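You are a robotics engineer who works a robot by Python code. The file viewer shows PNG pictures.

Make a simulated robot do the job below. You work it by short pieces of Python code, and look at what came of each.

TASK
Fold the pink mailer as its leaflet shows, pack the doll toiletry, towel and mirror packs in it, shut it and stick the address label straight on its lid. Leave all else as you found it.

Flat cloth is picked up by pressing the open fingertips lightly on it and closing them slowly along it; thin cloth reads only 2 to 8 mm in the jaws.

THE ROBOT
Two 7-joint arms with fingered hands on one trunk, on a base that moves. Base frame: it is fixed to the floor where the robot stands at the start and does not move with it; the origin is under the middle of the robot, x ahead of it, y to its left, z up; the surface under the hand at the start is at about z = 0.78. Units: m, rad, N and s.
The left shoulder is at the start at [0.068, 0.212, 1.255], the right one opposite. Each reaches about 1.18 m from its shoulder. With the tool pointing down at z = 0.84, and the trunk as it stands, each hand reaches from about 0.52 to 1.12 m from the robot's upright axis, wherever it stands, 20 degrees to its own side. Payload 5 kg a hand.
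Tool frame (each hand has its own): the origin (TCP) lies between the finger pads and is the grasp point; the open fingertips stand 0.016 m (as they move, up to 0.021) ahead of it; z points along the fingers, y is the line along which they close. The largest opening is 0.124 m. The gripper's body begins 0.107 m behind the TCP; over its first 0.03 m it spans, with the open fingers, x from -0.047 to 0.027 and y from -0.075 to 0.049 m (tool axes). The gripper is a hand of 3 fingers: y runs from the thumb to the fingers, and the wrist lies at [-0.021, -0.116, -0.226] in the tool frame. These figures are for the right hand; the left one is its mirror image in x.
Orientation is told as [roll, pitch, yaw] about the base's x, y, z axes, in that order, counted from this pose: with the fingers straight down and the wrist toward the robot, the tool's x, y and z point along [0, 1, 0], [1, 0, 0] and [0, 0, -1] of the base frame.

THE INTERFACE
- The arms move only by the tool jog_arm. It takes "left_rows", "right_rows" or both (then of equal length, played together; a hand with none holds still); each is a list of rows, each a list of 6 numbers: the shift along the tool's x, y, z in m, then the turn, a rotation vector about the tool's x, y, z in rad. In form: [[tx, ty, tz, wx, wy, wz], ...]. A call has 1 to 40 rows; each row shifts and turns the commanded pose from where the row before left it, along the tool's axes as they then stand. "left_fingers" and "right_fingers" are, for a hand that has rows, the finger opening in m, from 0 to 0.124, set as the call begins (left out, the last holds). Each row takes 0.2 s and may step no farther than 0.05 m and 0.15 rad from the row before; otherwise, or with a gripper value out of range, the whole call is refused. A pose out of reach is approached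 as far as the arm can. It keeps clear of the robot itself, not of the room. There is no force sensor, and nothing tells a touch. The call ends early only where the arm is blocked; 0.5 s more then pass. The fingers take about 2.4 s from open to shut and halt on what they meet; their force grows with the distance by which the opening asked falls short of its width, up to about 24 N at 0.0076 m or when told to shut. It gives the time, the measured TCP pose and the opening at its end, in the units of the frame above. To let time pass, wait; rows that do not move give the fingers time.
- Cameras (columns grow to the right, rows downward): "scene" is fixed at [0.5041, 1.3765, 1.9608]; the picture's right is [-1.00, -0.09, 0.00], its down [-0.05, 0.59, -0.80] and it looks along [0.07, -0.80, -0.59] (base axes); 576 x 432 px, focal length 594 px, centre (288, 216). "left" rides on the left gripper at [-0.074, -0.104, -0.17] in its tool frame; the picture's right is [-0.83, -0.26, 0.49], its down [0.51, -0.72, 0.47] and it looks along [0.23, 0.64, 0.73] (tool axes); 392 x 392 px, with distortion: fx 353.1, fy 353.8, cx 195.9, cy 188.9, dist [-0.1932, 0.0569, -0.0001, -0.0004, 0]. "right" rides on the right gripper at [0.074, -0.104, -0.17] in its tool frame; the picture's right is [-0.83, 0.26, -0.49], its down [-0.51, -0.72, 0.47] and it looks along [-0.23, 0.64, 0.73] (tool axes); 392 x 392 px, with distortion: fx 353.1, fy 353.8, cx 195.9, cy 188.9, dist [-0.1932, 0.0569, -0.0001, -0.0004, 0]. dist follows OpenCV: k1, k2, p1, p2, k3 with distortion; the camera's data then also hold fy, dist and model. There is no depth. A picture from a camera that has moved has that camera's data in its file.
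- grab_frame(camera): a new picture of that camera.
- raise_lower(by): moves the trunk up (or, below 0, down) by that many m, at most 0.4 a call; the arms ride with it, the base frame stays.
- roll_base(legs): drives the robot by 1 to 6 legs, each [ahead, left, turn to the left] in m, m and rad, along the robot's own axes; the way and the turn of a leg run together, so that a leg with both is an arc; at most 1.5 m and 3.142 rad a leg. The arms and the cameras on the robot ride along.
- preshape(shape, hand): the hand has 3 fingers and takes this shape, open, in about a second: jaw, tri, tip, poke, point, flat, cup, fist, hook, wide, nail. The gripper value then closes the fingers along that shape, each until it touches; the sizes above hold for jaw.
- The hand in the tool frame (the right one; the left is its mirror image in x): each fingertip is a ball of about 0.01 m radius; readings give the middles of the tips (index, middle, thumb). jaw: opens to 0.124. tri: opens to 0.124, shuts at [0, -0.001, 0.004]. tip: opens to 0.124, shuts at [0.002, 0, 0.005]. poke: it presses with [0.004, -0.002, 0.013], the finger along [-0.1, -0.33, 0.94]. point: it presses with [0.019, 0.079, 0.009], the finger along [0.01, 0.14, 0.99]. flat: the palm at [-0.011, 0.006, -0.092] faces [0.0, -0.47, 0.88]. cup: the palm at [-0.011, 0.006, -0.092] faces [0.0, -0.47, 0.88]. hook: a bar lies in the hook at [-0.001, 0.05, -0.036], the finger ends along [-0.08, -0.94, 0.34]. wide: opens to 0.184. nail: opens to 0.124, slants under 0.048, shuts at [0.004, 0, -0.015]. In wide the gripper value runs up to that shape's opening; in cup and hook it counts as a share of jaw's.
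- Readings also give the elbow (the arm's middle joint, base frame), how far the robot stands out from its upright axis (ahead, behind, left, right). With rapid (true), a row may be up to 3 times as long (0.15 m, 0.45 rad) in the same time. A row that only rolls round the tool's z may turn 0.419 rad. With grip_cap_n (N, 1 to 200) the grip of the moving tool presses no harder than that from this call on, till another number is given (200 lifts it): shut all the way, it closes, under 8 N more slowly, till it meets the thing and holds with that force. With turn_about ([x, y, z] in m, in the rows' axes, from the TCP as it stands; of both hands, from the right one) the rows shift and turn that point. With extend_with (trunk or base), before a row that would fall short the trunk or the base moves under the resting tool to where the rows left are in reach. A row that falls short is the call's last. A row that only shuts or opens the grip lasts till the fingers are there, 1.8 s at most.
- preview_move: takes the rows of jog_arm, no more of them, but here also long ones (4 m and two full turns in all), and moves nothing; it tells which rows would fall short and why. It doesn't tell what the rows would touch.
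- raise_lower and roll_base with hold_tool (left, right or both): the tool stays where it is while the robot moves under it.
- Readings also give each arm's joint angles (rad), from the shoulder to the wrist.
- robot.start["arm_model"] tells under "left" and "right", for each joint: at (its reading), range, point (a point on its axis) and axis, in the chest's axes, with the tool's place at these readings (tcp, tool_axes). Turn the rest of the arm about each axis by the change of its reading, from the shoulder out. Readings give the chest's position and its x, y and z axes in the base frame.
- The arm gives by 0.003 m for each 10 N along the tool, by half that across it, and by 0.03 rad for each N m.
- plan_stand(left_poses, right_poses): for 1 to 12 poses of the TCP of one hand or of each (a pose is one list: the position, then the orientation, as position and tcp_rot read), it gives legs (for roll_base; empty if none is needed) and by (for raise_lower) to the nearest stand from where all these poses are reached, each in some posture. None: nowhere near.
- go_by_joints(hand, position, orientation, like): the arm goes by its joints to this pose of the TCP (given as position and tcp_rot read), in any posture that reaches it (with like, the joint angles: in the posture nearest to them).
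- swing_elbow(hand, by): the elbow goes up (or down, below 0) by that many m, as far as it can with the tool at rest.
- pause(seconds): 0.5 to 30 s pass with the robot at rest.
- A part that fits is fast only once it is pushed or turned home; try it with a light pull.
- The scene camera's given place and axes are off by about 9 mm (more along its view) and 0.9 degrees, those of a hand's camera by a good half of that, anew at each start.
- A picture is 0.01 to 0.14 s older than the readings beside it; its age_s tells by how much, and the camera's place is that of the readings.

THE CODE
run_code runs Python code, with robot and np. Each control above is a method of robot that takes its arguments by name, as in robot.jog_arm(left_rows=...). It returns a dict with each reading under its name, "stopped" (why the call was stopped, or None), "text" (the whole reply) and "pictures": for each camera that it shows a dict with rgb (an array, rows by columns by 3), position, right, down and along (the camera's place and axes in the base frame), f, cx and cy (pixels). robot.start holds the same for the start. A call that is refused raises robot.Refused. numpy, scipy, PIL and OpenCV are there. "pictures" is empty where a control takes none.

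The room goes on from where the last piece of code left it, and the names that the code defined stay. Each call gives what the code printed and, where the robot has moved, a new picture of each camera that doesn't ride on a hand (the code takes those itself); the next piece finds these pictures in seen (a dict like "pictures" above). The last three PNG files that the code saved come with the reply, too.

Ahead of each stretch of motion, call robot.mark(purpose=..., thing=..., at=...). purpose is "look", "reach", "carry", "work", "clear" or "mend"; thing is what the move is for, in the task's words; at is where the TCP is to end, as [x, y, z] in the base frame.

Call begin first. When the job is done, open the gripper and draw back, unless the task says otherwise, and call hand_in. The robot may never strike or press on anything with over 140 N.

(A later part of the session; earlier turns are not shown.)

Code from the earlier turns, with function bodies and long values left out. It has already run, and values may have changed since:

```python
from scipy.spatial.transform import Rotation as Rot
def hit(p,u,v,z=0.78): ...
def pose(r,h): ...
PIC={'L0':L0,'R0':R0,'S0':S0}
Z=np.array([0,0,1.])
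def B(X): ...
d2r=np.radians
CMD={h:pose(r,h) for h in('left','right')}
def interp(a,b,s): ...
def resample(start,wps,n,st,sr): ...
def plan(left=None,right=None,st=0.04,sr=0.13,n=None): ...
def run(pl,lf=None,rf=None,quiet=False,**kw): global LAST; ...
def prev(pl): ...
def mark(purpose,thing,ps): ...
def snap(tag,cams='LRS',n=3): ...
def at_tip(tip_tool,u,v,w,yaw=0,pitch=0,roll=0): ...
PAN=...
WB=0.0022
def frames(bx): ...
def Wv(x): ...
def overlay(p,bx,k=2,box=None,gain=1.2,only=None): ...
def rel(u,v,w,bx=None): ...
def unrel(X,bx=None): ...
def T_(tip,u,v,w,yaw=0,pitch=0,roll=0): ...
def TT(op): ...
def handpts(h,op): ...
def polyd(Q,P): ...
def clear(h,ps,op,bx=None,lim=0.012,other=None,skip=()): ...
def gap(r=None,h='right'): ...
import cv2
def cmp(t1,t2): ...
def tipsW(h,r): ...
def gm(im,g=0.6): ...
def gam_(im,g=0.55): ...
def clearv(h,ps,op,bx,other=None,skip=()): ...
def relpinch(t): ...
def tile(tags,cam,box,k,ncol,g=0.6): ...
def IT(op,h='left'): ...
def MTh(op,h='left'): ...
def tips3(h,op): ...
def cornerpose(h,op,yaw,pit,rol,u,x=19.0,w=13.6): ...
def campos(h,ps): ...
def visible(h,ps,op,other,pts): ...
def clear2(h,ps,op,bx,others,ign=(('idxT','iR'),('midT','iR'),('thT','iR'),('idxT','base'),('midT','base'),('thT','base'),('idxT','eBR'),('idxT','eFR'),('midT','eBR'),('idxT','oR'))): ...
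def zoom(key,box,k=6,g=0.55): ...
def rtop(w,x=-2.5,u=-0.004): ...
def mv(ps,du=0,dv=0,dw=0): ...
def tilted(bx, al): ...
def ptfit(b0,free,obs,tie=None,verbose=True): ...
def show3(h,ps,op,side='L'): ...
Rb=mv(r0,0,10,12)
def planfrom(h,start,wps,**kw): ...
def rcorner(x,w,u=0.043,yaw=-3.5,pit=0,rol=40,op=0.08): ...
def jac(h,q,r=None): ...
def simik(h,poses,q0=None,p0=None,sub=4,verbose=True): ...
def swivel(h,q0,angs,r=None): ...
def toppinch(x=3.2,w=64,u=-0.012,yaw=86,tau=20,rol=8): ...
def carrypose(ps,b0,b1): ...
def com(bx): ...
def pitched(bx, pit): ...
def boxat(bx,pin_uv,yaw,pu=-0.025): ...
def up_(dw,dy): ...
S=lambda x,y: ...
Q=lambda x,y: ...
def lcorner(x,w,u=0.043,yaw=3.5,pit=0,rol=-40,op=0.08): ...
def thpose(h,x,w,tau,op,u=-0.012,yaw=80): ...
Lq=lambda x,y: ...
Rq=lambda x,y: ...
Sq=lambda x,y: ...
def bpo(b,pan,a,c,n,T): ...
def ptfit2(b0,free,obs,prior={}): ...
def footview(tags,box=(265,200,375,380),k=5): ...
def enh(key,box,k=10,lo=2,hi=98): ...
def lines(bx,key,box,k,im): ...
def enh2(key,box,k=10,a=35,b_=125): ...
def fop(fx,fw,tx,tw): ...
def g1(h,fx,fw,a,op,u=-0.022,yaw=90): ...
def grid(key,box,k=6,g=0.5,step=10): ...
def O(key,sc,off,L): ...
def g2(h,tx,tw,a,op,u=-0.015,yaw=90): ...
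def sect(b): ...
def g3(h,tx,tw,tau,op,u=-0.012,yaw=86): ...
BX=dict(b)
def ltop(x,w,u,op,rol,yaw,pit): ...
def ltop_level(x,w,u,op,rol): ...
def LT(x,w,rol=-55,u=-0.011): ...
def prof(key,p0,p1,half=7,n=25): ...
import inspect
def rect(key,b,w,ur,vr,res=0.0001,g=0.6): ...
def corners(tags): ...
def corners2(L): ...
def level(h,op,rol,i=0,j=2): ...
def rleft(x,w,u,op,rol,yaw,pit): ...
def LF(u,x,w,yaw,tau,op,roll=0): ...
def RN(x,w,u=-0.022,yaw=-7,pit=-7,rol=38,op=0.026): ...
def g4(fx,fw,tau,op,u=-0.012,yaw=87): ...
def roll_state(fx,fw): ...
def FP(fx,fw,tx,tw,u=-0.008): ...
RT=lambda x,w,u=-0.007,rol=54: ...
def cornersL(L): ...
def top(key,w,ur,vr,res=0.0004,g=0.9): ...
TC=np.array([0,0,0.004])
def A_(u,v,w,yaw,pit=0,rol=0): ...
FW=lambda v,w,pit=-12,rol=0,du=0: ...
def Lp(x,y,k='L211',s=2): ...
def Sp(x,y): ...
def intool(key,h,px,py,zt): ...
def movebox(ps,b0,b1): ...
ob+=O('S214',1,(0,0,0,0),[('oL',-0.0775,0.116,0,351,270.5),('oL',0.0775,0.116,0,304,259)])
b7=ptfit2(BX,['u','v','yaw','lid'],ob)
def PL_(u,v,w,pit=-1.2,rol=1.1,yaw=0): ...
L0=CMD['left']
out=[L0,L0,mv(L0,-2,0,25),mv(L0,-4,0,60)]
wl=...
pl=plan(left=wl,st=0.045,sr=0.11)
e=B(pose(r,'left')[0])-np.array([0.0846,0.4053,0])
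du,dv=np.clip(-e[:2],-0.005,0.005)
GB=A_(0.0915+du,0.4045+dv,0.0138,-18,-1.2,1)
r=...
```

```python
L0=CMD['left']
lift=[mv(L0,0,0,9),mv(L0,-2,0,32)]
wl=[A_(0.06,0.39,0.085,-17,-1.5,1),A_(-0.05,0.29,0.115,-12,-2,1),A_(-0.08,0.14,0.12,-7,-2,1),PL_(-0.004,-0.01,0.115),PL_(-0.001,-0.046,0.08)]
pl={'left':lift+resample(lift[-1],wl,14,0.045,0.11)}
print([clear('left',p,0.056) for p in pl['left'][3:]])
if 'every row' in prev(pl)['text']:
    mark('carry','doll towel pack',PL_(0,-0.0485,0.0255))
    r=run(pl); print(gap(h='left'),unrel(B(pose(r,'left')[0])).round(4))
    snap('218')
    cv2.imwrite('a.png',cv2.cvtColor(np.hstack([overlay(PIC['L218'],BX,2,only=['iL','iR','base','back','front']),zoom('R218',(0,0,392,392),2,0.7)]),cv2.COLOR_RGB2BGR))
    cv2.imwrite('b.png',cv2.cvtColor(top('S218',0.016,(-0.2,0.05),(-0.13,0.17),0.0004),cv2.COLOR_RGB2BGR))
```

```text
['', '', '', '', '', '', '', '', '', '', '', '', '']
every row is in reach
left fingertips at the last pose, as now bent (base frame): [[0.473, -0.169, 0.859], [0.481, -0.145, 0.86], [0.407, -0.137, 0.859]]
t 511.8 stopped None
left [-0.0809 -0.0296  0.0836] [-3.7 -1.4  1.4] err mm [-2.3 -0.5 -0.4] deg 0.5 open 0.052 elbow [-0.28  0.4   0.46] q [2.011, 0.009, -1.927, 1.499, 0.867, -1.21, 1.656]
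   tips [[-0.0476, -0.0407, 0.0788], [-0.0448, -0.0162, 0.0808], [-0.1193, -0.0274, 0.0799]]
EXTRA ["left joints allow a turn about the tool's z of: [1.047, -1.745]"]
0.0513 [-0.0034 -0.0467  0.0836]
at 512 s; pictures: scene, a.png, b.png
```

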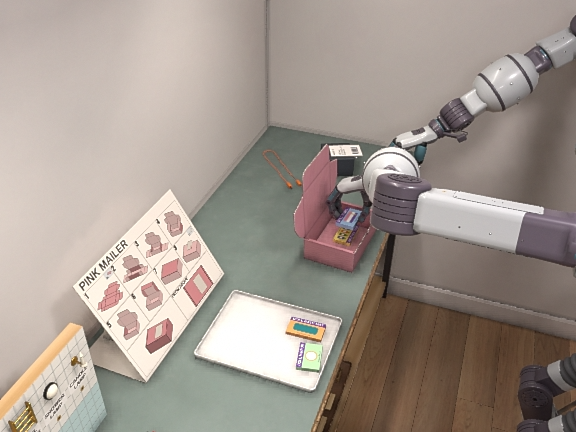

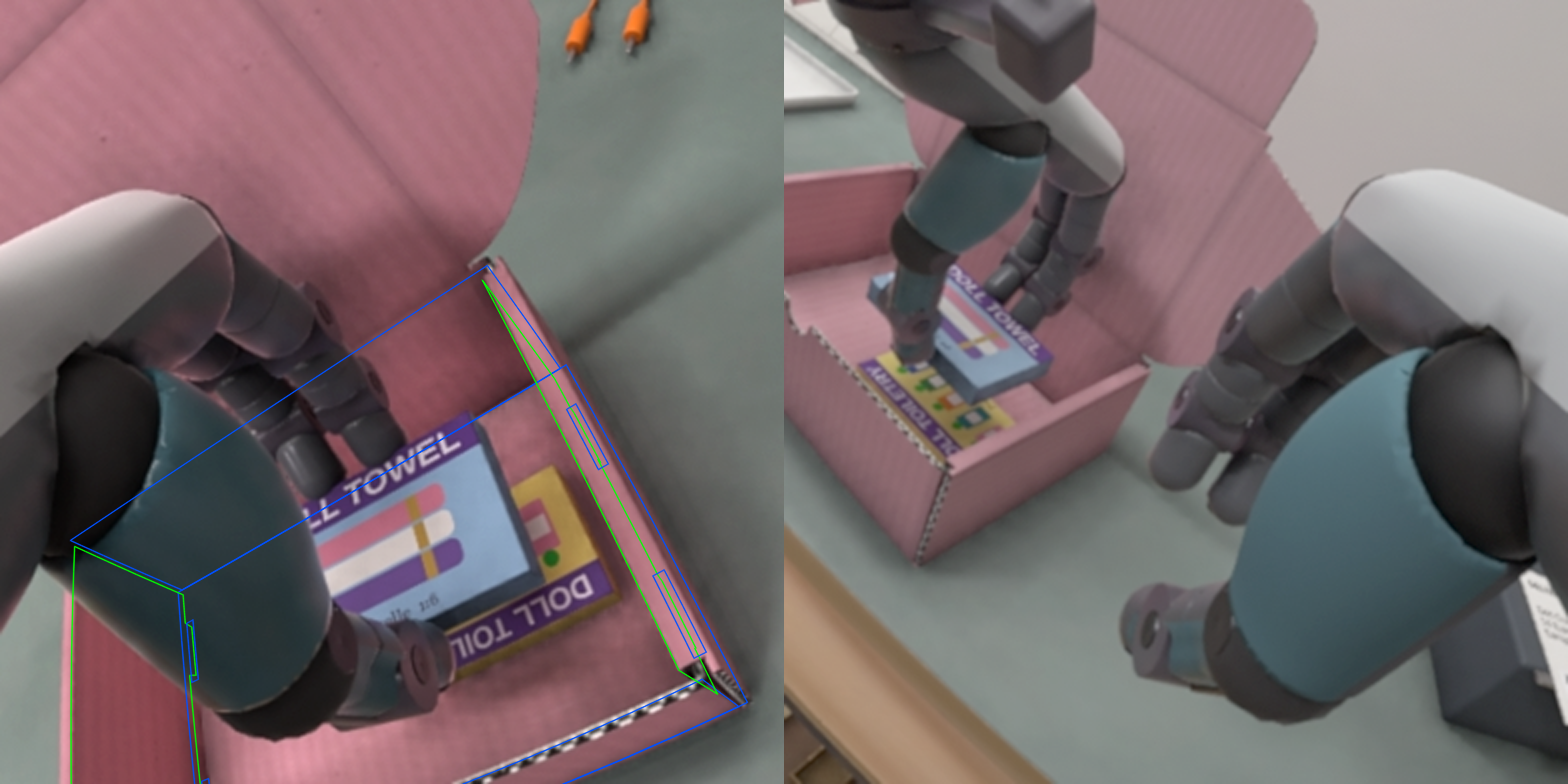

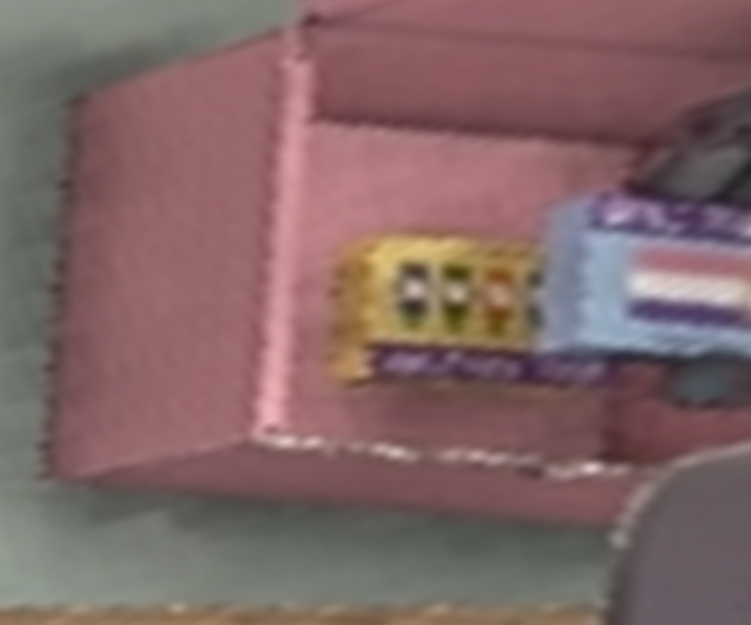

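```python
wl=[PL_(0.0,-0.047,0.055),PL_(0.0,-0.047,0.038),PL_(0.0,-0.047,0.0285)]
r=run({'left':wl}); print(unrel(B(pose(r,'left')[0])).round(4))
L0=CMD['left']; out=[L0,L0,mv(L0,-2,0,25),mv(L0,-4,4,55)]
mark('clear','doll towel pack',out[-1])
r=run({'left':out},lf=0.068,quiet=True)
def TH_(u,v,w,yaw=10.8,pit=0,rol=1,op=0.072): return at_tip(TT(op),u,v,w,yaw,pit,rol)
wl=[T_(TC,-0.014,0.0,0.11,0,-2,1),A_(-0.09,0.16,0.112,0,-3),A_(-0.105,0.36,0.10,7,-2),TH_(-0.155,0.462,0.07),TH_(-0.154,0.467,0.052)]
pl=plan(left=wl,st=0.045,sr=0.11)
print([clear('left',p,0.072) for p in pl['left']])
if 'every row' in prev(pl)['text']:
    mark('reach','doll mirror pack',wl[-1])
    r=run(pl,lf=0.072)
    snap('219')
    cv2.imwrite('a.png',cv2.cvtColor(np.hstack([top('L219',0.018,(-0.2,-0.05),(0.4,0.56),0.00025),top('S219',0.018,(-0.2,-0.05),(0.4,0.56),0.00025)]),cv2.COLOR_RGB2BGR))
```

```text
t 513.6 stopped None
left [-0.0815 -0.0307  0.0339] [-3.6 -1.6  1.3] err mm [-3.9 -0.5  1.4] deg 0.6 open 0.052 elbow [-0.28  0.39  0.43] q [1.948, -0.016, -1.97, 1.445, 0.817, -1.169, 1.682]
   tips [[-0.0482, -0.0418, 0.0292], [-0.0454, -0.0172, 0.0311], [-0.1199, -0.0286, 0.0301]]
EXTRA ["left joints allow a turn about the tool's z of: [0.873, -1.571]"]
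[-0.004  -0.0479  0.0339]
['', '', '', '', '', '', '', '', '', '', '', '']
every row is in reach
left fingertips at the last pose, as now bent (base frame): [[0.583, 0.336, 0.832], [0.585, 0.36, 0.832], [0.495, 0.35, 0.833]]
t 518.8 stopped None
left [-0.1113  0.4775  0.0555] [10.7 -0.1  1. ] err mm [-3.   1.9  0. ] deg 0.1 open 0.0711 elbow [-0.46  0.79  0.49] q [2.107, 0.925, -2.138, 1.969, 0.675, -1.009, 1.607]
   tips [[-0.0644, 0.477, 0.0503], [-0.07, 0.5017, 0.051], [-0.1573, 0.4686, 0.0518]]
EXTRA ["left joints allow a turn about the tool's z of: [0.873, -1.92]"]
at 519 s; pictures: scene, a.png
```

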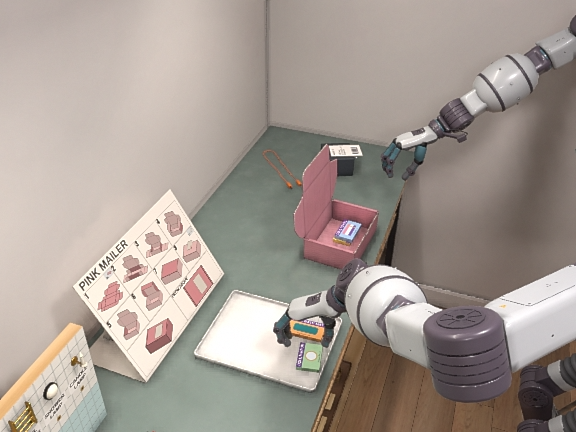

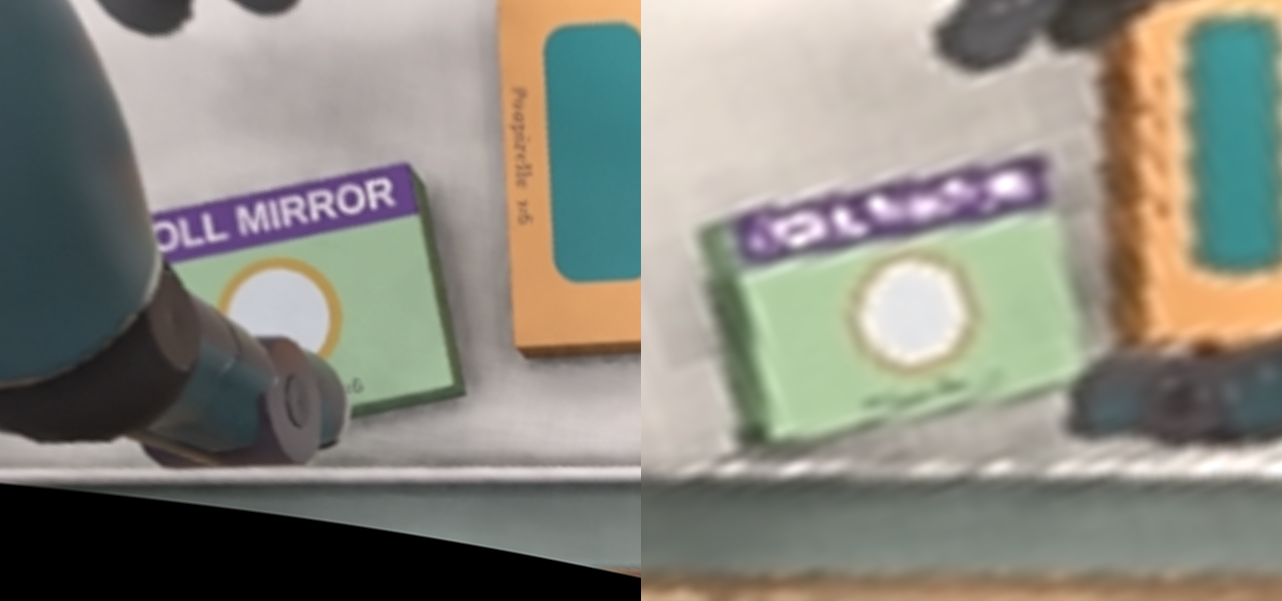

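```python
wl=[TH_(-0.1545,0.467,0.036),TH_(-0.154,0.467,0.0265),TH_(-0.149,0.468,0.0235),TH_(-0.144,0.469,0.020),TH_(-0.141,0.4695,0.0165),TH_(-0.1405,0.4695,0.0135)]
r=run({'left':wl})
snap('220','LS',1)
cv2.imwrite('a.png',cv2.cvtColor(np.hstack([top('L220',0.018,(-0.2,-0.03),(0.4,0.56),0.00025),top('S220',0.018,(-0.2,-0.03),(0.4,0.56),0.00025)]),cv2.COLOR_RGB2BGR))
```

```text
t 520.5 stopped None
left [-0.0992  0.4767  0.0246] [10.8  0.6  1. ] err mm [-4.4 -1.5  7.6] deg 0.6 open 0.074 elbow [-0.44  0.78  0.47] q [2.063, 0.885, -2.142, 1.897, 0.67, -0.967, 1.613]
   tips [[-0.0523, 0.4763, 0.0189], [-0.058, 0.5009, 0.0196], [-0.1478, 0.4683, 0.0228]]
EXTRA ["left joints allow a turn about the tool's z of: [0.698, -1.92]"]
at 521 s; pictures: scene, a.png
```

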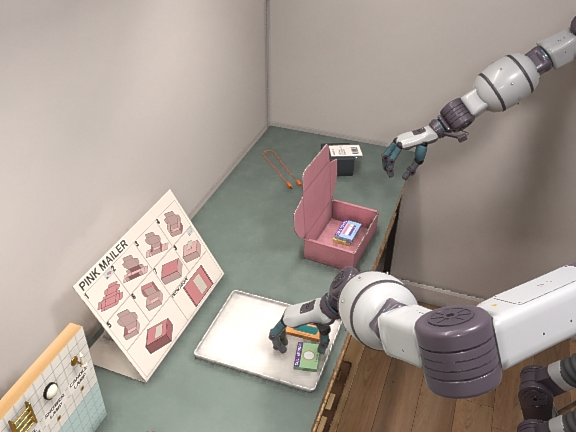

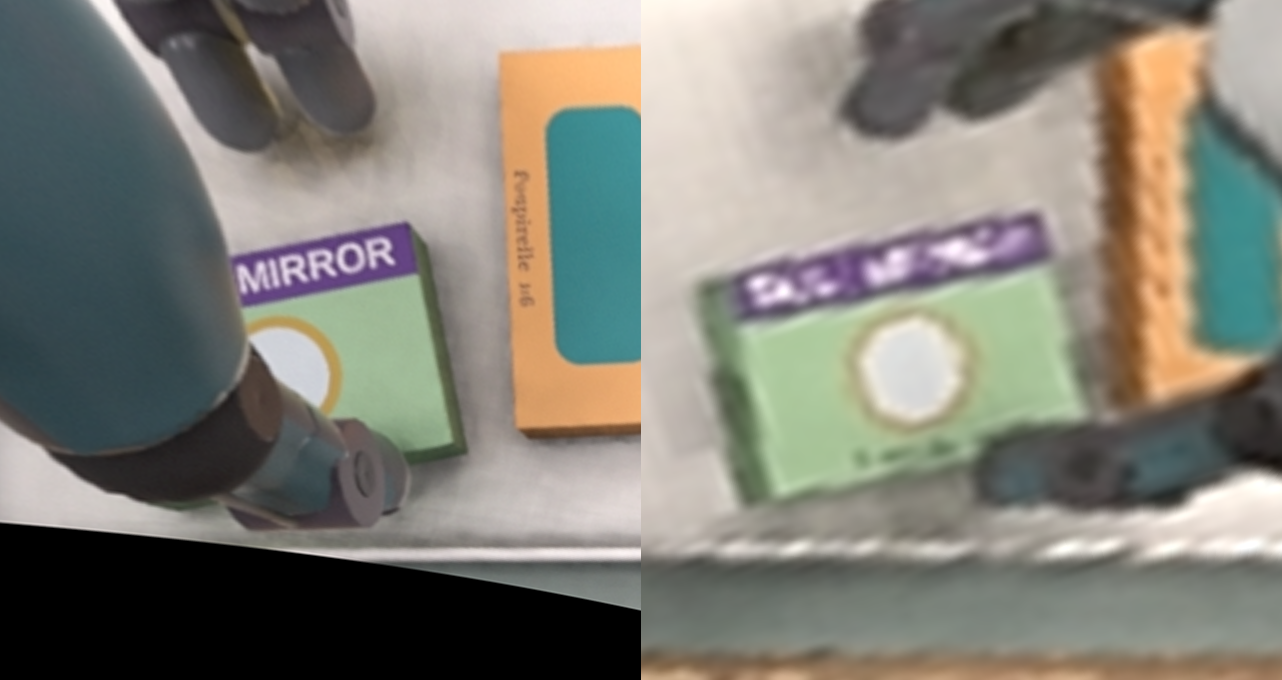

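```python
wl=[TH_(-0.134,0.4705,0.016),TH_(-0.133,0.4705,0.022),TH_(-0.134,0.4705,0.031),TH_(-0.151,0.469,0.031),TH_(-0.151,0.469,0.022),TH_(-0.1505,0.469,0.0135)]
mark('reach','doll mirror pack',wl[-1])
r=run({'left':wl})
snap('221','LS',1)
cv2.imwrite('a.png',cv2.cvtColor(np.hstack([top('L221',0.018,(-0.2,-0.03),(0.4,0.56),0.00025),top('S221',0.018,(-0.2,-0.03),(0.4,0.56),0.00025)]),cv2.COLOR_RGB2BGR))
```

```text
t 522.3 stopped None
left [-0.1092  0.4774  0.021 ] [10.7 -0.3  1. ] err mm [-4.4 -0.3  4. ] deg 0.3 open 0.0716 elbow [-0.45  0.78  0.47] q [2.056, 0.899, -2.152, 1.925, 0.618, -0.979, 1.649]
   tips [[-0.0636, 0.4776, 0.0159], [-0.0679, 0.5016, 0.0167], [-0.1555, 0.4683, 0.0167]]
EXTRA ["left joints allow a turn about the tool's z of: [0.873, -1.92]"]
at 522 s; pictures: scene, a.png
```

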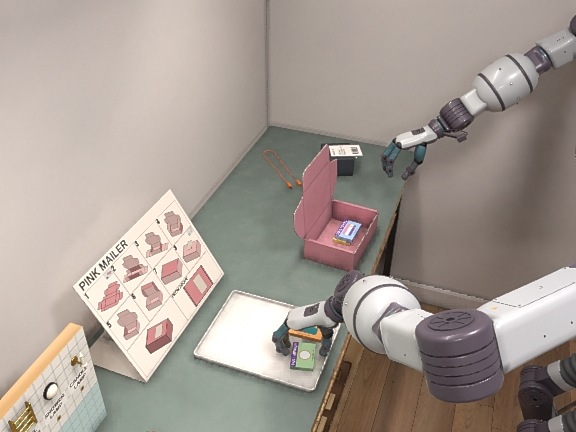

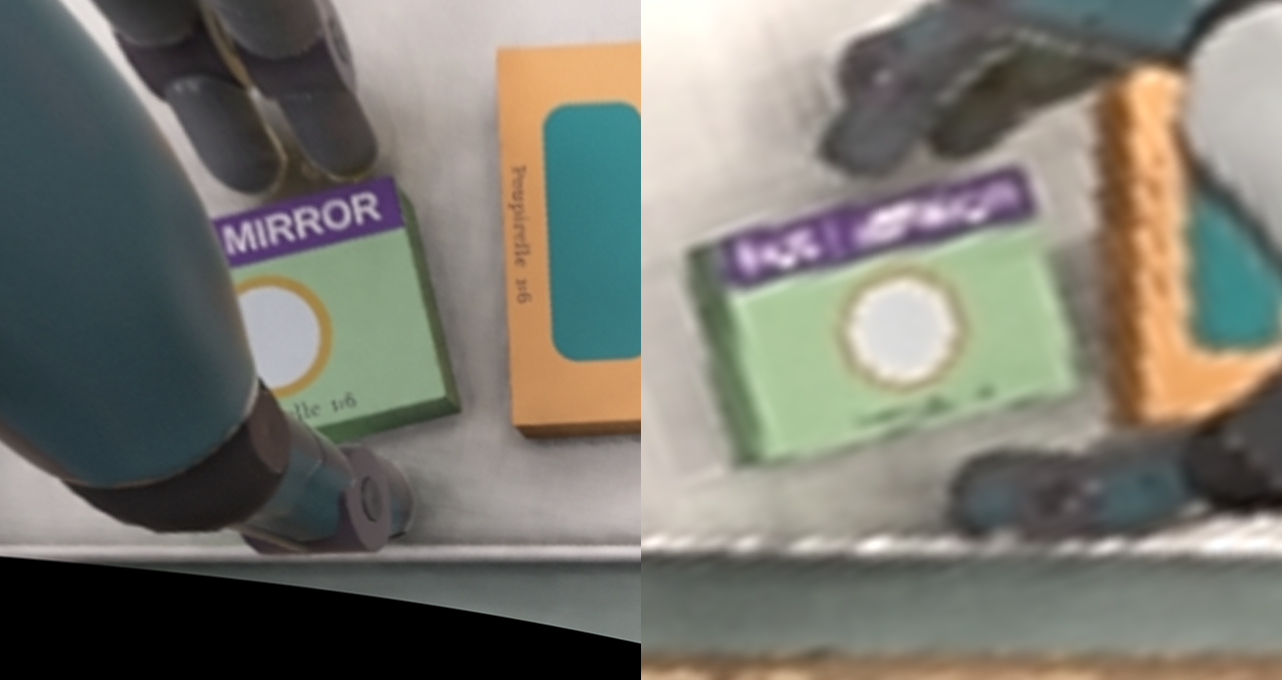

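```python
GG=TH_(-0.1515,0.479,0.0138,yaw=12.5)
r=run({'left':[GG]*5},lf=0.0,grip_cap_n=12); print(gap(h='left'))
if 0.045<gap(h='left')<0.06:
    lift=[mv(GG,0,0,9),mv(GG,0,0,32)]
    wl=[A_(-0.105,0.46,0.085,10,-0.5,1),A_(-0.095,0.32,0.115,5,-1,1),A_(-0.08,0.17,0.118,-1,-1,1),PL_(-0.001,0.052,0.11,-0.3),PL_(0.001,0.046,0.075,-0.3)]
    pl={'left':lift+resample(lift[-1],wl,12,0.045,0.11)}
    print([clear('left',p,0.056) for p in pl['left'][3:]])
    if 'every row' in prev(pl)['text']:
        mark('carry','doll mirror pack',PL_(0,0.046,0.0135))
        r=run(pl); print(gap(h='left'),unrel(B(pose(r,'left')[0])).round(4))
snap('222')
cv2.imwrite('a.png',cv2.cvtColor(np.hstack([overlay(PIC['L222'],BX,2,only=['iL','iR','base','back','front']),zoom('R222',(0,0,392,392),2,0.7)]),cv2.COLOR_RGB2BGR))
```

```text
t 523.7 stopped None
left [-0.1122  0.4886  0.0205] [12.9 -0.3  0.9] err mm [-6.1 -0.4  3.2] deg 0.5 open 0.0528 elbow [-0.45  0.79  0.47] q [2.053, 0.918, -2.147, 1.932, 0.618, -0.997, 1.663]
   tips [[-0.0764, 0.4883, 0.0152], [-0.0812, 0.5122, 0.016], [-0.1499, 0.4801, 0.0164]]
EXTRA ["left joints allow a turn about the tool's z of: [0.873, -1.92]"]
0.0524
['', '', '', '', '', '', '', '', '', '', '']
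every row is in reach
left fingertips at the last pose, as now bent (base frame): [[0.504, -0.081, 0.854], [0.513, -0.058, 0.854], [0.437, -0.05, 0.855]]
t 527.1 stopped None
left [-0.0773  0.0621  0.0784] [-3.9 -0.5  1.4] err mm [-7.2 -0.5 -0.6] deg 0.4 open 0.0514 elbow [-0.28  0.49  0.48] q [2.037, 0.178, -1.974, 1.639, 0.85, -1.154, 1.653]
   tips [[-0.0431, 0.0516, 0.0731], [-0.0413, 0.0762, 0.0741], [-0.1153, 0.0642, 0.0743]]
EXTRA ["left joints allow a turn about the tool's z of: [0.873, -1.92]"]
0.0519 [-0.0062  0.0449  0.0784]
at 527 s; pictures: scene, a.png
```

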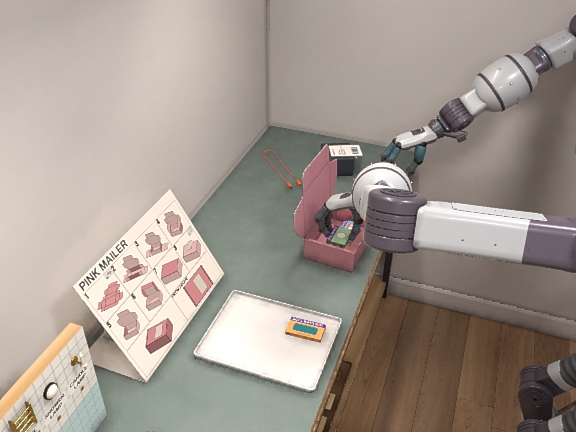

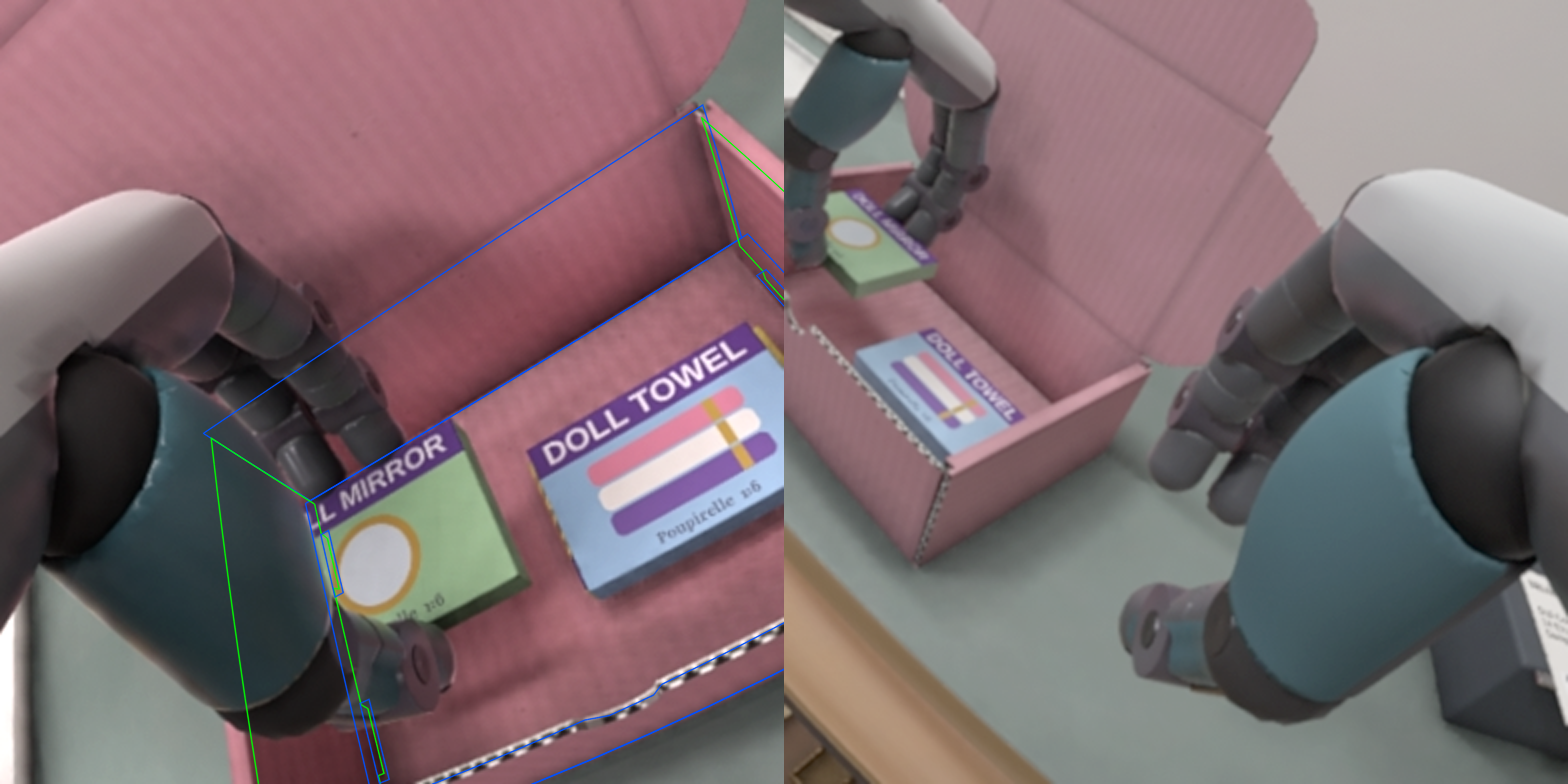

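```python
print([intool('L222','left',*q,0.0015).round(4) for q in ((453,421),(517,572))])
for q,w in (((527,450),0.035),((590,589),0.035),((534,490),0.0185),((568,556),0.0185),((748,323),0.035)):
    print(unrel(B(hit(PIC['L222'],(q[0]+0.5)/2-0.5,(q[1]+0.5)/2-0.5,0.78+w))).round(4))
```

```text
[array([-0.0321,  0.0246,  0.0015]), array([-0.0327, -0.0291,  0.0015])]
[0.0214 0.0029 0.035 ]
[-0.034   0.0033  0.035 ]
[0.0151 0.0097 0.0185]
[-0.014   0.0084  0.0185]
[ 0.0198 -0.0842  0.035 ]
at 527 s; pictures: none, as the robot has not moved
```

```python
wl=[PL_(0.002,0.0485,0.05,-0.3),PL_(0.002,0.0485,0.027,-0.3),PL_(0.002,0.0485,0.0135,-0.3)]
r=run({'left':wl}); print(unrel(B(pose(r,'left')[0])).round(4))
if r['left_position'][2]-0.78<0.0235:
    L0=CMD['left']; out=[L0,L0,mv(L0,-2,0,25),mv(L0,-4,0,62),mv(L0,-10,6,100)]
    mark('clear','doll mirror pack',out[-1])
    r=run({'left':out},lf=0.068)
snap('223')
cv2.imwrite('a.png',cv2.cvtColor(np.hstack([overlay(PIC['L223'],BX,2,only=['iL','iR','base','back','front','lid','wL']),overlay(PIC['R223'],BX,2,only=['lid','wR','wL','tuck','oR','front'])]),cv2.COLOR_RGB2BGR))
cv2.imwrite('b.png',cv2.cvtColor(zoom('S223',(285,135,395,280),7,0.8),cv2.COLOR_RGB2BGR))
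```

```text
t 528.0 stopped None
left [-0.0733  0.0667  0.0196] [-3.8 -0.5  1.2] err mm [-4.3  1.7  2.1] deg 0.3 open 0.0514 elbow [-0.29  0.48  0.43] q [1.962, 0.164, -2.005, 1.576, 0.775, -1.108, 1.672]
   tips [[-0.039, 0.0562, 0.0143], [-0.0373, 0.0808, 0.0152], [-0.1113, 0.0688, 0.0156]]
EXTRA ["left joints allow a turn about the tool's z of: [0.873, -2.094]"]
[-0.0025  0.0498  0.0196]
t 530.6 stopped None
left [-0.0814  0.0759  0.1171] [-4.  -0.6  1.1] err mm [-2.9  4.2 -0.4] deg 0.3 open 0.0689 elbow [-0.29  0.5   0.5 ] q [2.087, 0.218, -1.951, 1.695, 0.887, -1.175, 1.635]
   tips [[-0.0382, 0.0646, 0.1123], [-0.0356, 0.0894, 0.113], [-0.1273, 0.0794, 0.1129]]
EXTRA ["left joints allow a turn about the tool's z of: [3.84, -1.92]"]
at 531 s; pictures: scene, a.png, b.png
```

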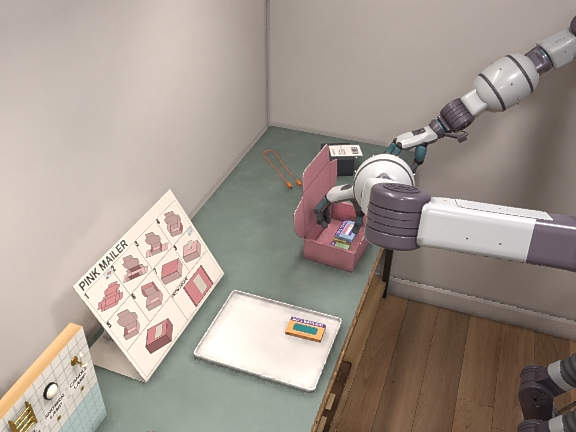

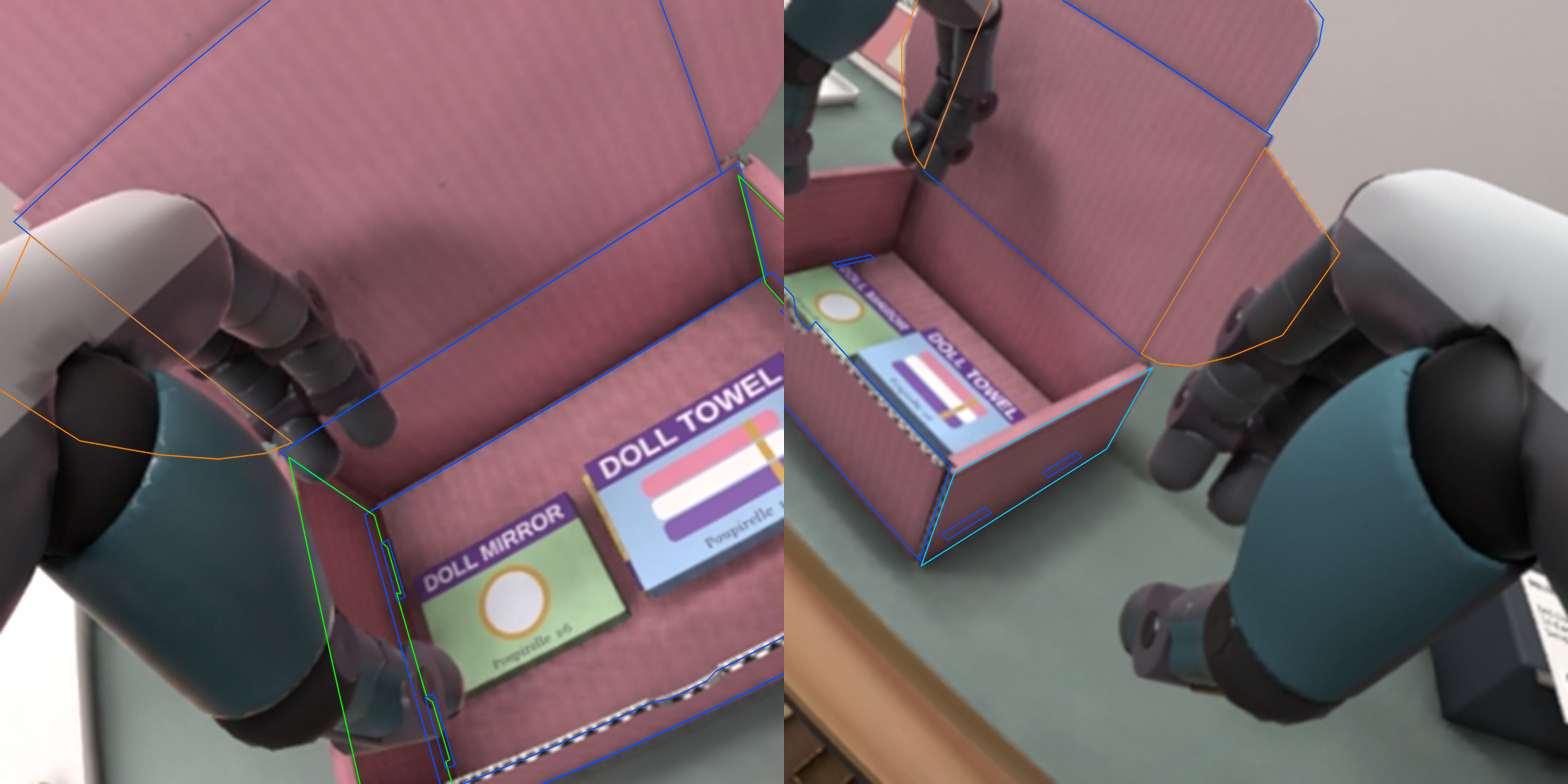

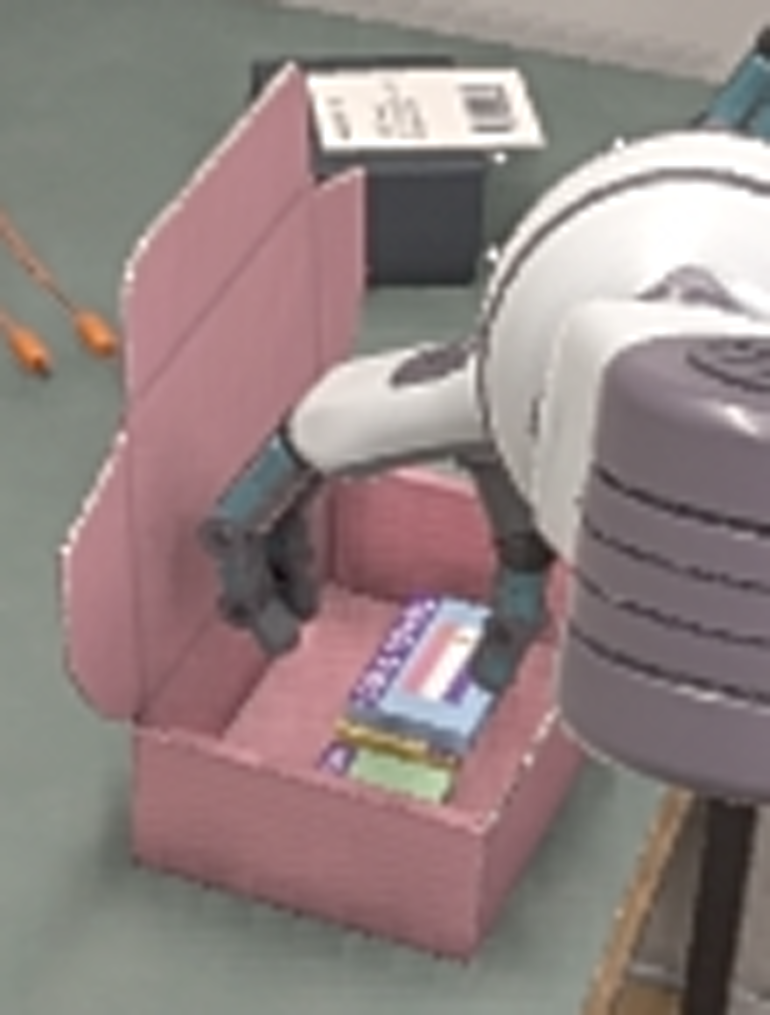

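```python
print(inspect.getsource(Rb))
def lidframe(beta,bx=None):
    bx=bx or BX; a=d2r(bx['back']); uh=0.076+0.0725*np.cos(a); wh=WB+0.0725*np.sin(a)
    eu=Wv(rel(1,0,0))-Wv(rel(0,0,0)); ev=Wv(rel(0,1,0))-Wv(rel(0,0,0)); b=d2r(beta)
    return Wv(rel(uh,0,wh)), -np.sin(b)*eu+np.cos(b)*Z, -np.cos(b)*eu-np.sin(b)*Z, ev
def LID(h,tip,s,n,v,beta,yaw,tau,lean):
    k=1 if h=='left' else -1; o,es,en,ev=lidframe(beta)
    R=Rot.from_rotvec(-ev*d2r(beta)).as_matrix()@Rb(BX['yaw']-k*yaw,-tau,k*lean)
    return (o+(s*es+n*en+k*v*ev)/1000-R@tip,R)
def wingpt(d,off,ph): a=d2r(ph); return d*np.sin(a)-off*np.cos(a),105+d*np.cos(a)+off*np.sin(a)
def bstate(beta,ph,tk=0): return dict(BX,lid=90-BX['back']+beta,wL=ph,wR=ph,tuck=tk)
def dist(h,ps,op,b,pan,pre):
    nm,X,rad=handpts(h,op); X=B(ps[0]+X@ps[1].T); R,t=frames(b)[pan]; L=(X-t)@R
    d=np.hypot(polyd(L[:,:2],PAN[pan][2]),L[:,2])-rad-0.0013
    return 1000*min(x for x,n in zip(d,nm) if n.startswith(pre))
def inlid(h,ps,op,beta):
    k=1 if h=='left' else -1; o,es,en,ev=lidframe(beta); X=ps[0]+tips3(h,op)@ps[1].T-o
    return (np.c_[X@es,X@en,k*X@ev]*1000).round(0).tolist()
from scipy.optimize import brentq
def hook(h,ph,op,lean,s=112,d=42,tau=5,beta=-4,yaw=None,cth=1.5,cf=2.0):
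    b=bstate(beta,ph); wn='wL' if h=='left' else 'wR'
    def mk(off,y): n,v=wingpt(d,off,ph); return LID(h,TT(op),s,n,v,beta,y,tau,lean)
    y=yaw or 125; off=20
    for it in range(4):
        off=brentq(lambda o:dist(h,mk(o,y),op,b,wn,'th')-cth,11,45) if dist(h,mk(11,y),op,b,wn,'th')<cth else 11
        if yaw is None:
            y=brentq(lambda yy:min(x[1] for x in inlid(h,mk(off,yy),op,beta)[:2])-11.3-cf,60,160)
    return mk(off,y),off,y
for ph,op,lean in ((0,0.07,25),(15,0.07,27),(30,0.07,30),(45,0.07,33),(60,0.07,36),(75,0.05,40),(97,0.04,45)):
    ps,off,y=hook('left',ph,op,lean)
    print(ph,round(off,1),round(y,1),inlid('left',ps,op,-4),clear('left',ps,op,bx=bstate(-4,ph)))
```

```text
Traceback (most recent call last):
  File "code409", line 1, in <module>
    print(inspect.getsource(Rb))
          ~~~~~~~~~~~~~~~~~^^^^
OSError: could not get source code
at 531 s; pictures: none, as the robot has not moved
```

```python
def lidframe(beta,bx=None):
    bx=bx or BX; a=d2r(bx['back']); uh=0.076+0.0725*np.cos(a); wh=WB+0.0725*np.sin(a)
    eu=Wv(rel(1,0,0))-Wv(rel(0,0,0)); ev=Wv(rel(0,1,0))-Wv(rel(0,0,0)); b=d2r(beta)
    return Wv(rel(uh,0,wh)), -np.sin(b)*eu+np.cos(b)*Z, -np.cos(b)*eu-np.sin(b)*Z, ev
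def LID(h,tip,s,n,v,beta,yaw,tau,lean):
    k=1 if h=='left' else -1; o,es,en,ev=lidframe(beta)
    R=Rot.from_rotvec(-ev*d2r(beta)).as_matrix()@Rb(BX['yaw']-k*yaw,-tau,k*lean)
    return (o+(s*es+n*en+k*v*ev)/1000-R@tip,R)
def wingpt(d,off,ph): a=d2r(ph); return d*np.sin(a)-off*np.cos(a),105+d*np.cos(a)+off*np.sin(a)
def bstate(beta,ph,tk=0): return dict(BX,lid=90-BX['back']+beta,wL=ph,wR=ph,tuck=tk)
def dist(h,ps,op,b,pan,pre):
    nm,X,rad=handpts(h,op); X=B(ps[0]+X@ps[1].T); R,t=frames(b)[pan]; L=(X-t)@R
    d=np.hypot(polyd(L[:,:2],PAN[pan][2]),L[:,2])-rad-0.0013
    return 1000*min(x for x,n in zip(d,nm) if n.startswith(pre))
def inlid(h,ps,op,beta):
    k=1 if h=='left' else -1; o,es,en,ev=lidframe(beta); X=ps[0]+tips3(h,op)@ps[1].T-o
    return (np.c_[X@es,X@en,k*X@ev]*1000).round(0).tolist()
from scipy.optimize import brentq
def hook(h,ph,op,lean,s=112,d=42,tau=5,beta=-4,yaw=None,cth=1.5,cf=2.0):
    b=bstate(beta,ph); wn='wL' if h=='left' else 'wR'; k=1 if h=='left' else -1; o,es,en,ev=lidframe(beta)
    def mk(off,y): n,v=wingpt(d,off,ph); return LID(h,TT(op),s,n,v,beta,y,tau,lean)
    y=yaw or 125; off=20
    for it in range(4):
        off=45
        while off>11 and dist(h,mk(off,y),op,b,wn,'th')>cth: off-=0.5
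        if yaw is None:
            def f(yy):
                p,R=mk(off,yy); return ((p+tips3(h,op)[:2]@R.T-o)@en).min()*1000-11.3-cf
            y=brentq(f,50,165)
    return mk(off,y),off,y
for ph,op,lean in ((0,0.07,25),(15,0.07,27),(30,0.07,30),(45,0.07,33),(60,0.07,36),(75,0.05,40),(97,0.04,45)):
    ps,off,y=hook('left',ph,op,lean)
    print(ph,round(off,1),round(y,1),inlid('left',ps,op,-4),clear('left',ps,op,bx=bstate(-4,ph)))
```

```text
0 20.0 121.0 [[115.0, 33.0, 74.0], [126.0, 13.0, 63.0], [112.0, -20.0, 147.0]] th-wL:1 midT-lid:2 mid-tuck:11
15 19.5 112.9 [[115.0, 34.0, 70.0], [126.0, 13.0, 63.0], [112.0, -8.0, 151.0]] th-wL:1 midT-lid:2 midT-tuck:11
30 19.0 104.7 [[115.0, 35.0, 65.0], [127.0, 13.0, 61.0], [112.0, 5.0, 151.0]] th-wL:1 midT-lid:2 midT-tuck:11
45 18.5 96.8 [[114.0, 34.0, 59.0], [128.0, 13.0, 57.0], [112.0, 17.0, 148.0]] th-wL:2 midT-lid:2 midT-tuck:11
60 17.0 89.3 [[114.0, 34.0, 50.0], [128.0, 13.0, 52.0], [112.0, 28.0, 141.0]] th-wL:1 midT-lid:2 midT-tuck:10
75 14.0 80.9 [[112.0, 32.0, 59.0], [128.0, 13.0, 63.0], [112.0, 37.0, 129.0]] th-wL:1 midT-lid:2 midT-tuck:11
97 12.5 71.8 [[110.0, 30.0, 53.0], [128.0, 13.0, 60.0], [112.0, 43.0, 112.0]] thT-wL:1 midT-lid:2 midT-tuck:11
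at 531 s; pictures: none, as the robot has not moved
```

```python
def along(ps,d): return (ps[0]+ps[1][:,2]*d/1000,ps[1])
def pinchW(h,beta,ph=97,s=88,d=40,lean=45,yaw=90,tau=0):
    n,v=wingpt(d,0,ph); return LID(h,TC,s,n,v,beta,yaw,tau,lean)
def thW(h,beta,ph,op,s,d,lean,yaw,tau=3,off=12.8):
    n,v=wingpt(d,off,ph); return LID(h,TT(op),s,n,v,beta,yaw,tau,lean)
HK={}
for h in('left','right'):
    K1=thW(h,-4,0,0.07,112,42,25,127,5,off=25)
    HK[h]=dict(pre=along(K1,-45),K1=K1,sw=[hook(h,ph,0.07,25+ph/5.5)[0] for ph in (0,14,28,42,56)],
      cl=[thW(h,-4,70,0.057,106,42,39,88,off=14),thW(h,-4,84,0.044,98,41,43,88),thW(h,-4,97,0.03,90,40,45,89,0)],pin=pinchW(h,-4),low=[pinchW(h,b) for b in(5,14,23,32)])
    k=HK[h]; print(h)
    for nm,ps,op,be,ph in [('pre',k['pre'],0.07,-5.7,0),('mid',along(K1,-22),0.07,-5.7,0),('K1',K1,0.07,-5.7,0),('c0',k['cl'][0],0.057,-4,70),('c1',k['cl'][1],0.044,-4,84),('c2',k['cl'][2],0.03,-4,97),('pin',k['pin'],0.003,-4,97),('low',k['low'][-1],0.003,32,97)]:
        print(' ',nm,inlid(h,ps,op,be),clear(h,ps,op,bx=bstate(be,ph,75 if nm=='low' else 0),lim=0.015))
    mid=[T_(TC,-0.01,0.085,0.16,-45,-3,10),T_(TC,0.02,0.105,0.21,-90,-5,22)] if h=='left' else [T_(TC,-0.06,-0.16,0.19,55,-12,-5),T_(TC,0.01,-0.12,0.215,92,-5,-20)]
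    k['mid']=mid
    seq=mid+[k['pre'],K1]+k['sw']+k['cl']+[k['pin']]+k['low']
    simik(h,seq,sub=8)
    r=prev({h:seq})
```

```text
left
  pre [[154.0, 53.0, 94.0], [165.0, 35.0, 81.0], [153.0, -7.0, 161.0]] 
  mid [[134.0, 46.0, 86.0], [145.0, 28.0, 74.0], [132.0, -15.0, 154.0]] thT-wL:5
  K1 [[114.0, 39.0, 79.0], [125.0, 21.0, 67.0], [113.0, -22.0, 147.0]] th-wL:4 midT-lid:9
  c0 [[104.0, 38.0, 55.0], [119.0, 19.0, 56.0], [106.0, 35.0, 133.0]] th-wL:0 midT-lid:8
  c1 [[95.0, 43.0, 57.0], [112.0, 25.0, 59.0], [98.0, 39.0, 122.0]] thT-wL:2 midT-lid:14
  c2 [[83.0, 46.0, 62.0], [101.0, 28.0, 63.0], [90.0, 41.0, 113.0]] thT-wL:2
  pin [[81.0, 46.0, 89.0], [99.0, 28.0, 89.0], [88.0, 40.0, 112.0]] idxT-wL:-1
  low [[81.0, 46.0, 89.0], [99.0, 28.0, 89.0], [88.0, 40.0, 112.0]] idxT-wL:-1 mid-tuck:5
0 [-49.  -3.  10.] [ 2.24  0.36 -2.06  1.78  0.98 -0.67  0.88] dq 0.76 elbow [-0.31  0.57  0.56] wrist [-0.18  0.19  0.38]
1 [-94.  -5.  22.] [ 2.22  0.47 -1.98  1.65  1.95 -0.44 -0.82] dq 1.7 elbow [-0.33  0.62  0.55] wrist [-0.11  0.26  0.42]
2 [-131.   -7.   22.] [ 1.96  0.34 -1.58  1.09  2.36 -1.23 -1.82] dq 1.01 elbow [-0.3   0.56  0.45] wrist [0.05 0.29 0.43]
3 [-131.   -7.   22.] [ 1.92  0.29 -1.59  1.02  2.35 -1.21 -1.87] dq 0.07 elbow [-0.3   0.54  0.43] wrist [0.06 0.28 0.39]
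4 [-125.   -7.   22.] [ 1.93  0.33 -1.61  1.1   2.32 -1.1  -1.76] dq 0.11 elbow [-0.3   0.55  0.44] wrist [0.04 0.28 0.39]
5 [-117.   -7.   24.] [ 1.95  0.4  -1.64  1.26  2.26 -0.9  -1.62] dq 0.19 elbow [-0.31  0.59  0.44] wrist [0.01 0.28 0.39]
6 [-109.   -6.   26.] [ 1.99  0.45 -1.71  1.4   2.17 -0.7  -1.43] dq 0.2 elbow [-0.32  0.61  0.46] wrist [-0.03  0.28  0.39]
7 [-102.   -6.   29.] [ 2.07  0.47 -1.84  1.51  2.04 -0.5  -1.19] dq 0.25 elbow [-0.32  0.62  0.49] wrist [-0.06  0.27  0.39]
8 [-95.  -5.  31.] [ 2.23  0.42 -2.08  1.61  1.84 -0.26 -0.8 ] dq 0.38 elbow [-0.32  0.6   0.56] wrist [-0.1   0.26  0.39]
9 [-92.  -3.  35.] [ 2.53  0.15 -2.54  1.68  2.12  0.15 -0.75] dq 0.46 elbow [-0.33  0.48  0.69] wrist [-0.13  0.24  0.38]
10 [-92.  -3.  39.] [ 2.52  0.14 -2.55  1.73  2.47  0.24 -1.14] dq 0.4 elbow [-0.33  0.48  0.68] wrist [-0.15  0.24  0.36]
11 [-93.   0.  41.] [ 2.51  0.12 -2.56  1.74  2.62  0.25 -1.34] dq 0.2 elbow [-0.33  0.47  0.68] wrist [-0.15  0.23  0.35]
12 [-94.   0.  41.] [ 2.5   0.15 -2.56  1.74  2.53  0.24 -1.29] dq 0.09 elbow [-0.33  0.49  0.68] wrist [-0.15  0.24  0.35]
13 [-94.   0.  50.] [ 2.48  0.17 -2.56  1.84  2.7   0.46 -1.59] dq 0.3 elbow [-0.32  0.49  0.66] wrist [-0.19  0.25  0.32]
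14 [-94.   0.  59.] [ 2.43  0.18 -2.56  1.9   2.71  0.68 -1.75] dq 0.22 elbow [-0.32  0.5   0.64] wrist [-0.23  0.25  0.29]
15 [-94.   0.  68.] [ 2.35  0.19 -2.56  1.94  2.66  0.88 -1.88] dq 0.2 elbow [-0.31  0.5   0.61] wrist [-0.26  0.25  0.24]
16 [-94.   0.  77.] [ 2.26  0.19 -2.56  1.94  2.58  1.06 -1.99] dq 0.18 elbow [-0.3   0.51  0.56] wrist [-0.28  0.25  0.2 ]
every row is in reach
left fingertips at the last pose, as now bent (base frame): [[0.473, -0.052, 0.9], [0.478, -0.053, 0.923], [0.502, 0.033, 0.908]]
right
  pre [[154.0, 53.0, 94.0], [165.0, 35.0, 81.0], [153.0, -7.0, 161.0]] 
  mid [[134.0, 46.0, 86.0], [145.0, 28.0, 74.0], [132.0, -15.0, 154.0]] thT-wR:5
  K1 [[114.0, 39.0, 79.0], [125.0, 21.0, 67.0], [113.0, -22.0, 147.0]] th-wR:4 midT-lid:9
  c0 [[104.0, 38.0, 55.0], [119.0, 19.0, 56.0], [106.0, 35.0, 133.0]] th-wR:0 midT-lid:8
  c1 [[95.0, 43.0, 57.0], [112.0, 25.0, 59.0], [98.0, 39.0, 122.0]] thT-wR:1 midT-lid:14
  c2 [[83.0, 46.0, 62.0], [101.0, 28.0, 63.0], [90.0, 41.0, 113.0]] thT-wR:1
  pin [[81.0, 46.0, 89.0], [99.0, 28.0, 89.0], [88.0, 40.0, 112.0]] idxT-wR:-1
  low [[81.0, 46.0, 89.0], [99.0, 28.0, 89.0], [88.0, 40.0, 112.0]] idxT-wR:-1 mid-tuck:5
0 [ 51. -12.  -5.] [-0.17  2.28 -0.03  1.95  0.77  0.3   0.85] dq 0.4 elbow [-0.53 -0.36  0.71] wrist [-0.25 -0.26  0.39]
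1 [ 88.  -5. -20.] [-0.32  2.47  0.09  1.7   0.46  0.63  0.7 ] dq 0.33 elbow [-0.46 -0.29  0.73] wrist [-0.14 -0.24  0.43]
2 [123.  -7. -22.] [-0.63  2.52  0.35  1.15  0.17  1.31  0.57] dq 0.68 elbow [-0.38 -0.26  0.64] wrist [ 0.01 -0.27  0.44]
3 [123.  -7. -22.] [-0.73  2.53  0.42  1.11  0.15  1.28  0.57] dq 0.09 elbow [-0.36 -0.26  0.6 ] wrist [ 0.02 -0.25  0.39]
4 [117.  -7. -22.] [-0.68  2.52  0.37  1.18  0.2   1.17  0.61] dq 0.11 elbow [-0.37 -0.26  0.62] wrist [ 0.01 -0.25  0.39]
5 [109.  -7. -24.] [-0.6   2.5   0.29  1.32  0.32  1.    0.58] dq 0.17 elbow [-0.39 -0.27  0.65] wrist [-0.03 -0.25  0.39]
6 [101.  -6. -26.] [-0.53  2.48  0.24  1.46  0.41  0.82  0.55] dq 0.18 elbow [-0.41 -0.28  0.67] wrist [-0.06 -0.25  0.39]
7 [ 94.  -6. -29.] [-0.47  2.45  0.22  1.58  0.5   0.63  0.51] dq 0.19 elbow [-0.43 -0.29  0.68] wrist [-0.1  -0.23  0.39]
8 [ 87.  -5. -31.] [-0.44  2.4   0.25  1.69  0.58  0.43  0.46] dq 0.2 elbow [-0.45 -0.31  0.68] wrist [-0.13 -0.21  0.39]
9 [ 84.  -3. -35.] [-0.44  2.33  0.31  1.78  0.6   0.24  0.36] dq 0.19 elbow [-0.46 -0.33  0.67] wrist [-0.15 -0.19  0.38]
10 [ 84.  -3. -39.] [-0.5   2.23  0.41  1.83  0.58  0.14  0.27] dq 0.1 elbow [-0.48 -0.36  0.63] wrist [-0.17 -0.19  0.36]
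11 [ 85.   0. -41.] [-0.52  2.22  0.44  1.85  0.55  0.08  0.22] dq 0.06 elbow [-0.48 -0.37  0.62] wrist [-0.18 -0.18  0.35]
12 [ 86.   0. -41.] [-0.51  2.22  0.41  1.83  0.54  0.13  0.22] dq 0.05 elbow [-0.48 -0.37  0.63] wrist [-0.18 -0.19  0.35]
13 [ 86.   0. -50.] [-0.71  2.01  0.69  1.93  0.42 -0.03  0.06] dq 0.28 elbow [-0.53 -0.42  0.54] wrist [-0.22 -0.19  0.32]
14 [ 86.   0. -59.] [-1.13  1.87  1.14  1.99  0.06 -0.12  0.15] dq 0.45 elbow [-0.57 -0.44  0.46] wrist [-0.26 -0.19  0.29]
15 [ 86.   0. -68.] [-1.14  1.86  1.05  2.02 -0.94 -0.27  1.01] dq 1.01 elbow [-0.57 -0.45  0.46] wrist [-0.29 -0.18  0.25]
16 [ 86.   0. -77.] [-1.14  1.89  0.93  2.01 -1.23 -0.49  1.16] dq 0.29 elbow [-0.56 -0.44  0.45] wrist [-0.31 -0.18  0.2 ]
every row is in reach
right fingertips at the last pose, as now bent (base frame): [[0.433, -0.175, 0.899], [0.438, -0.177, 0.922], [0.417, -0.224, 0.908]]
at 531 s; pictures: scene
```

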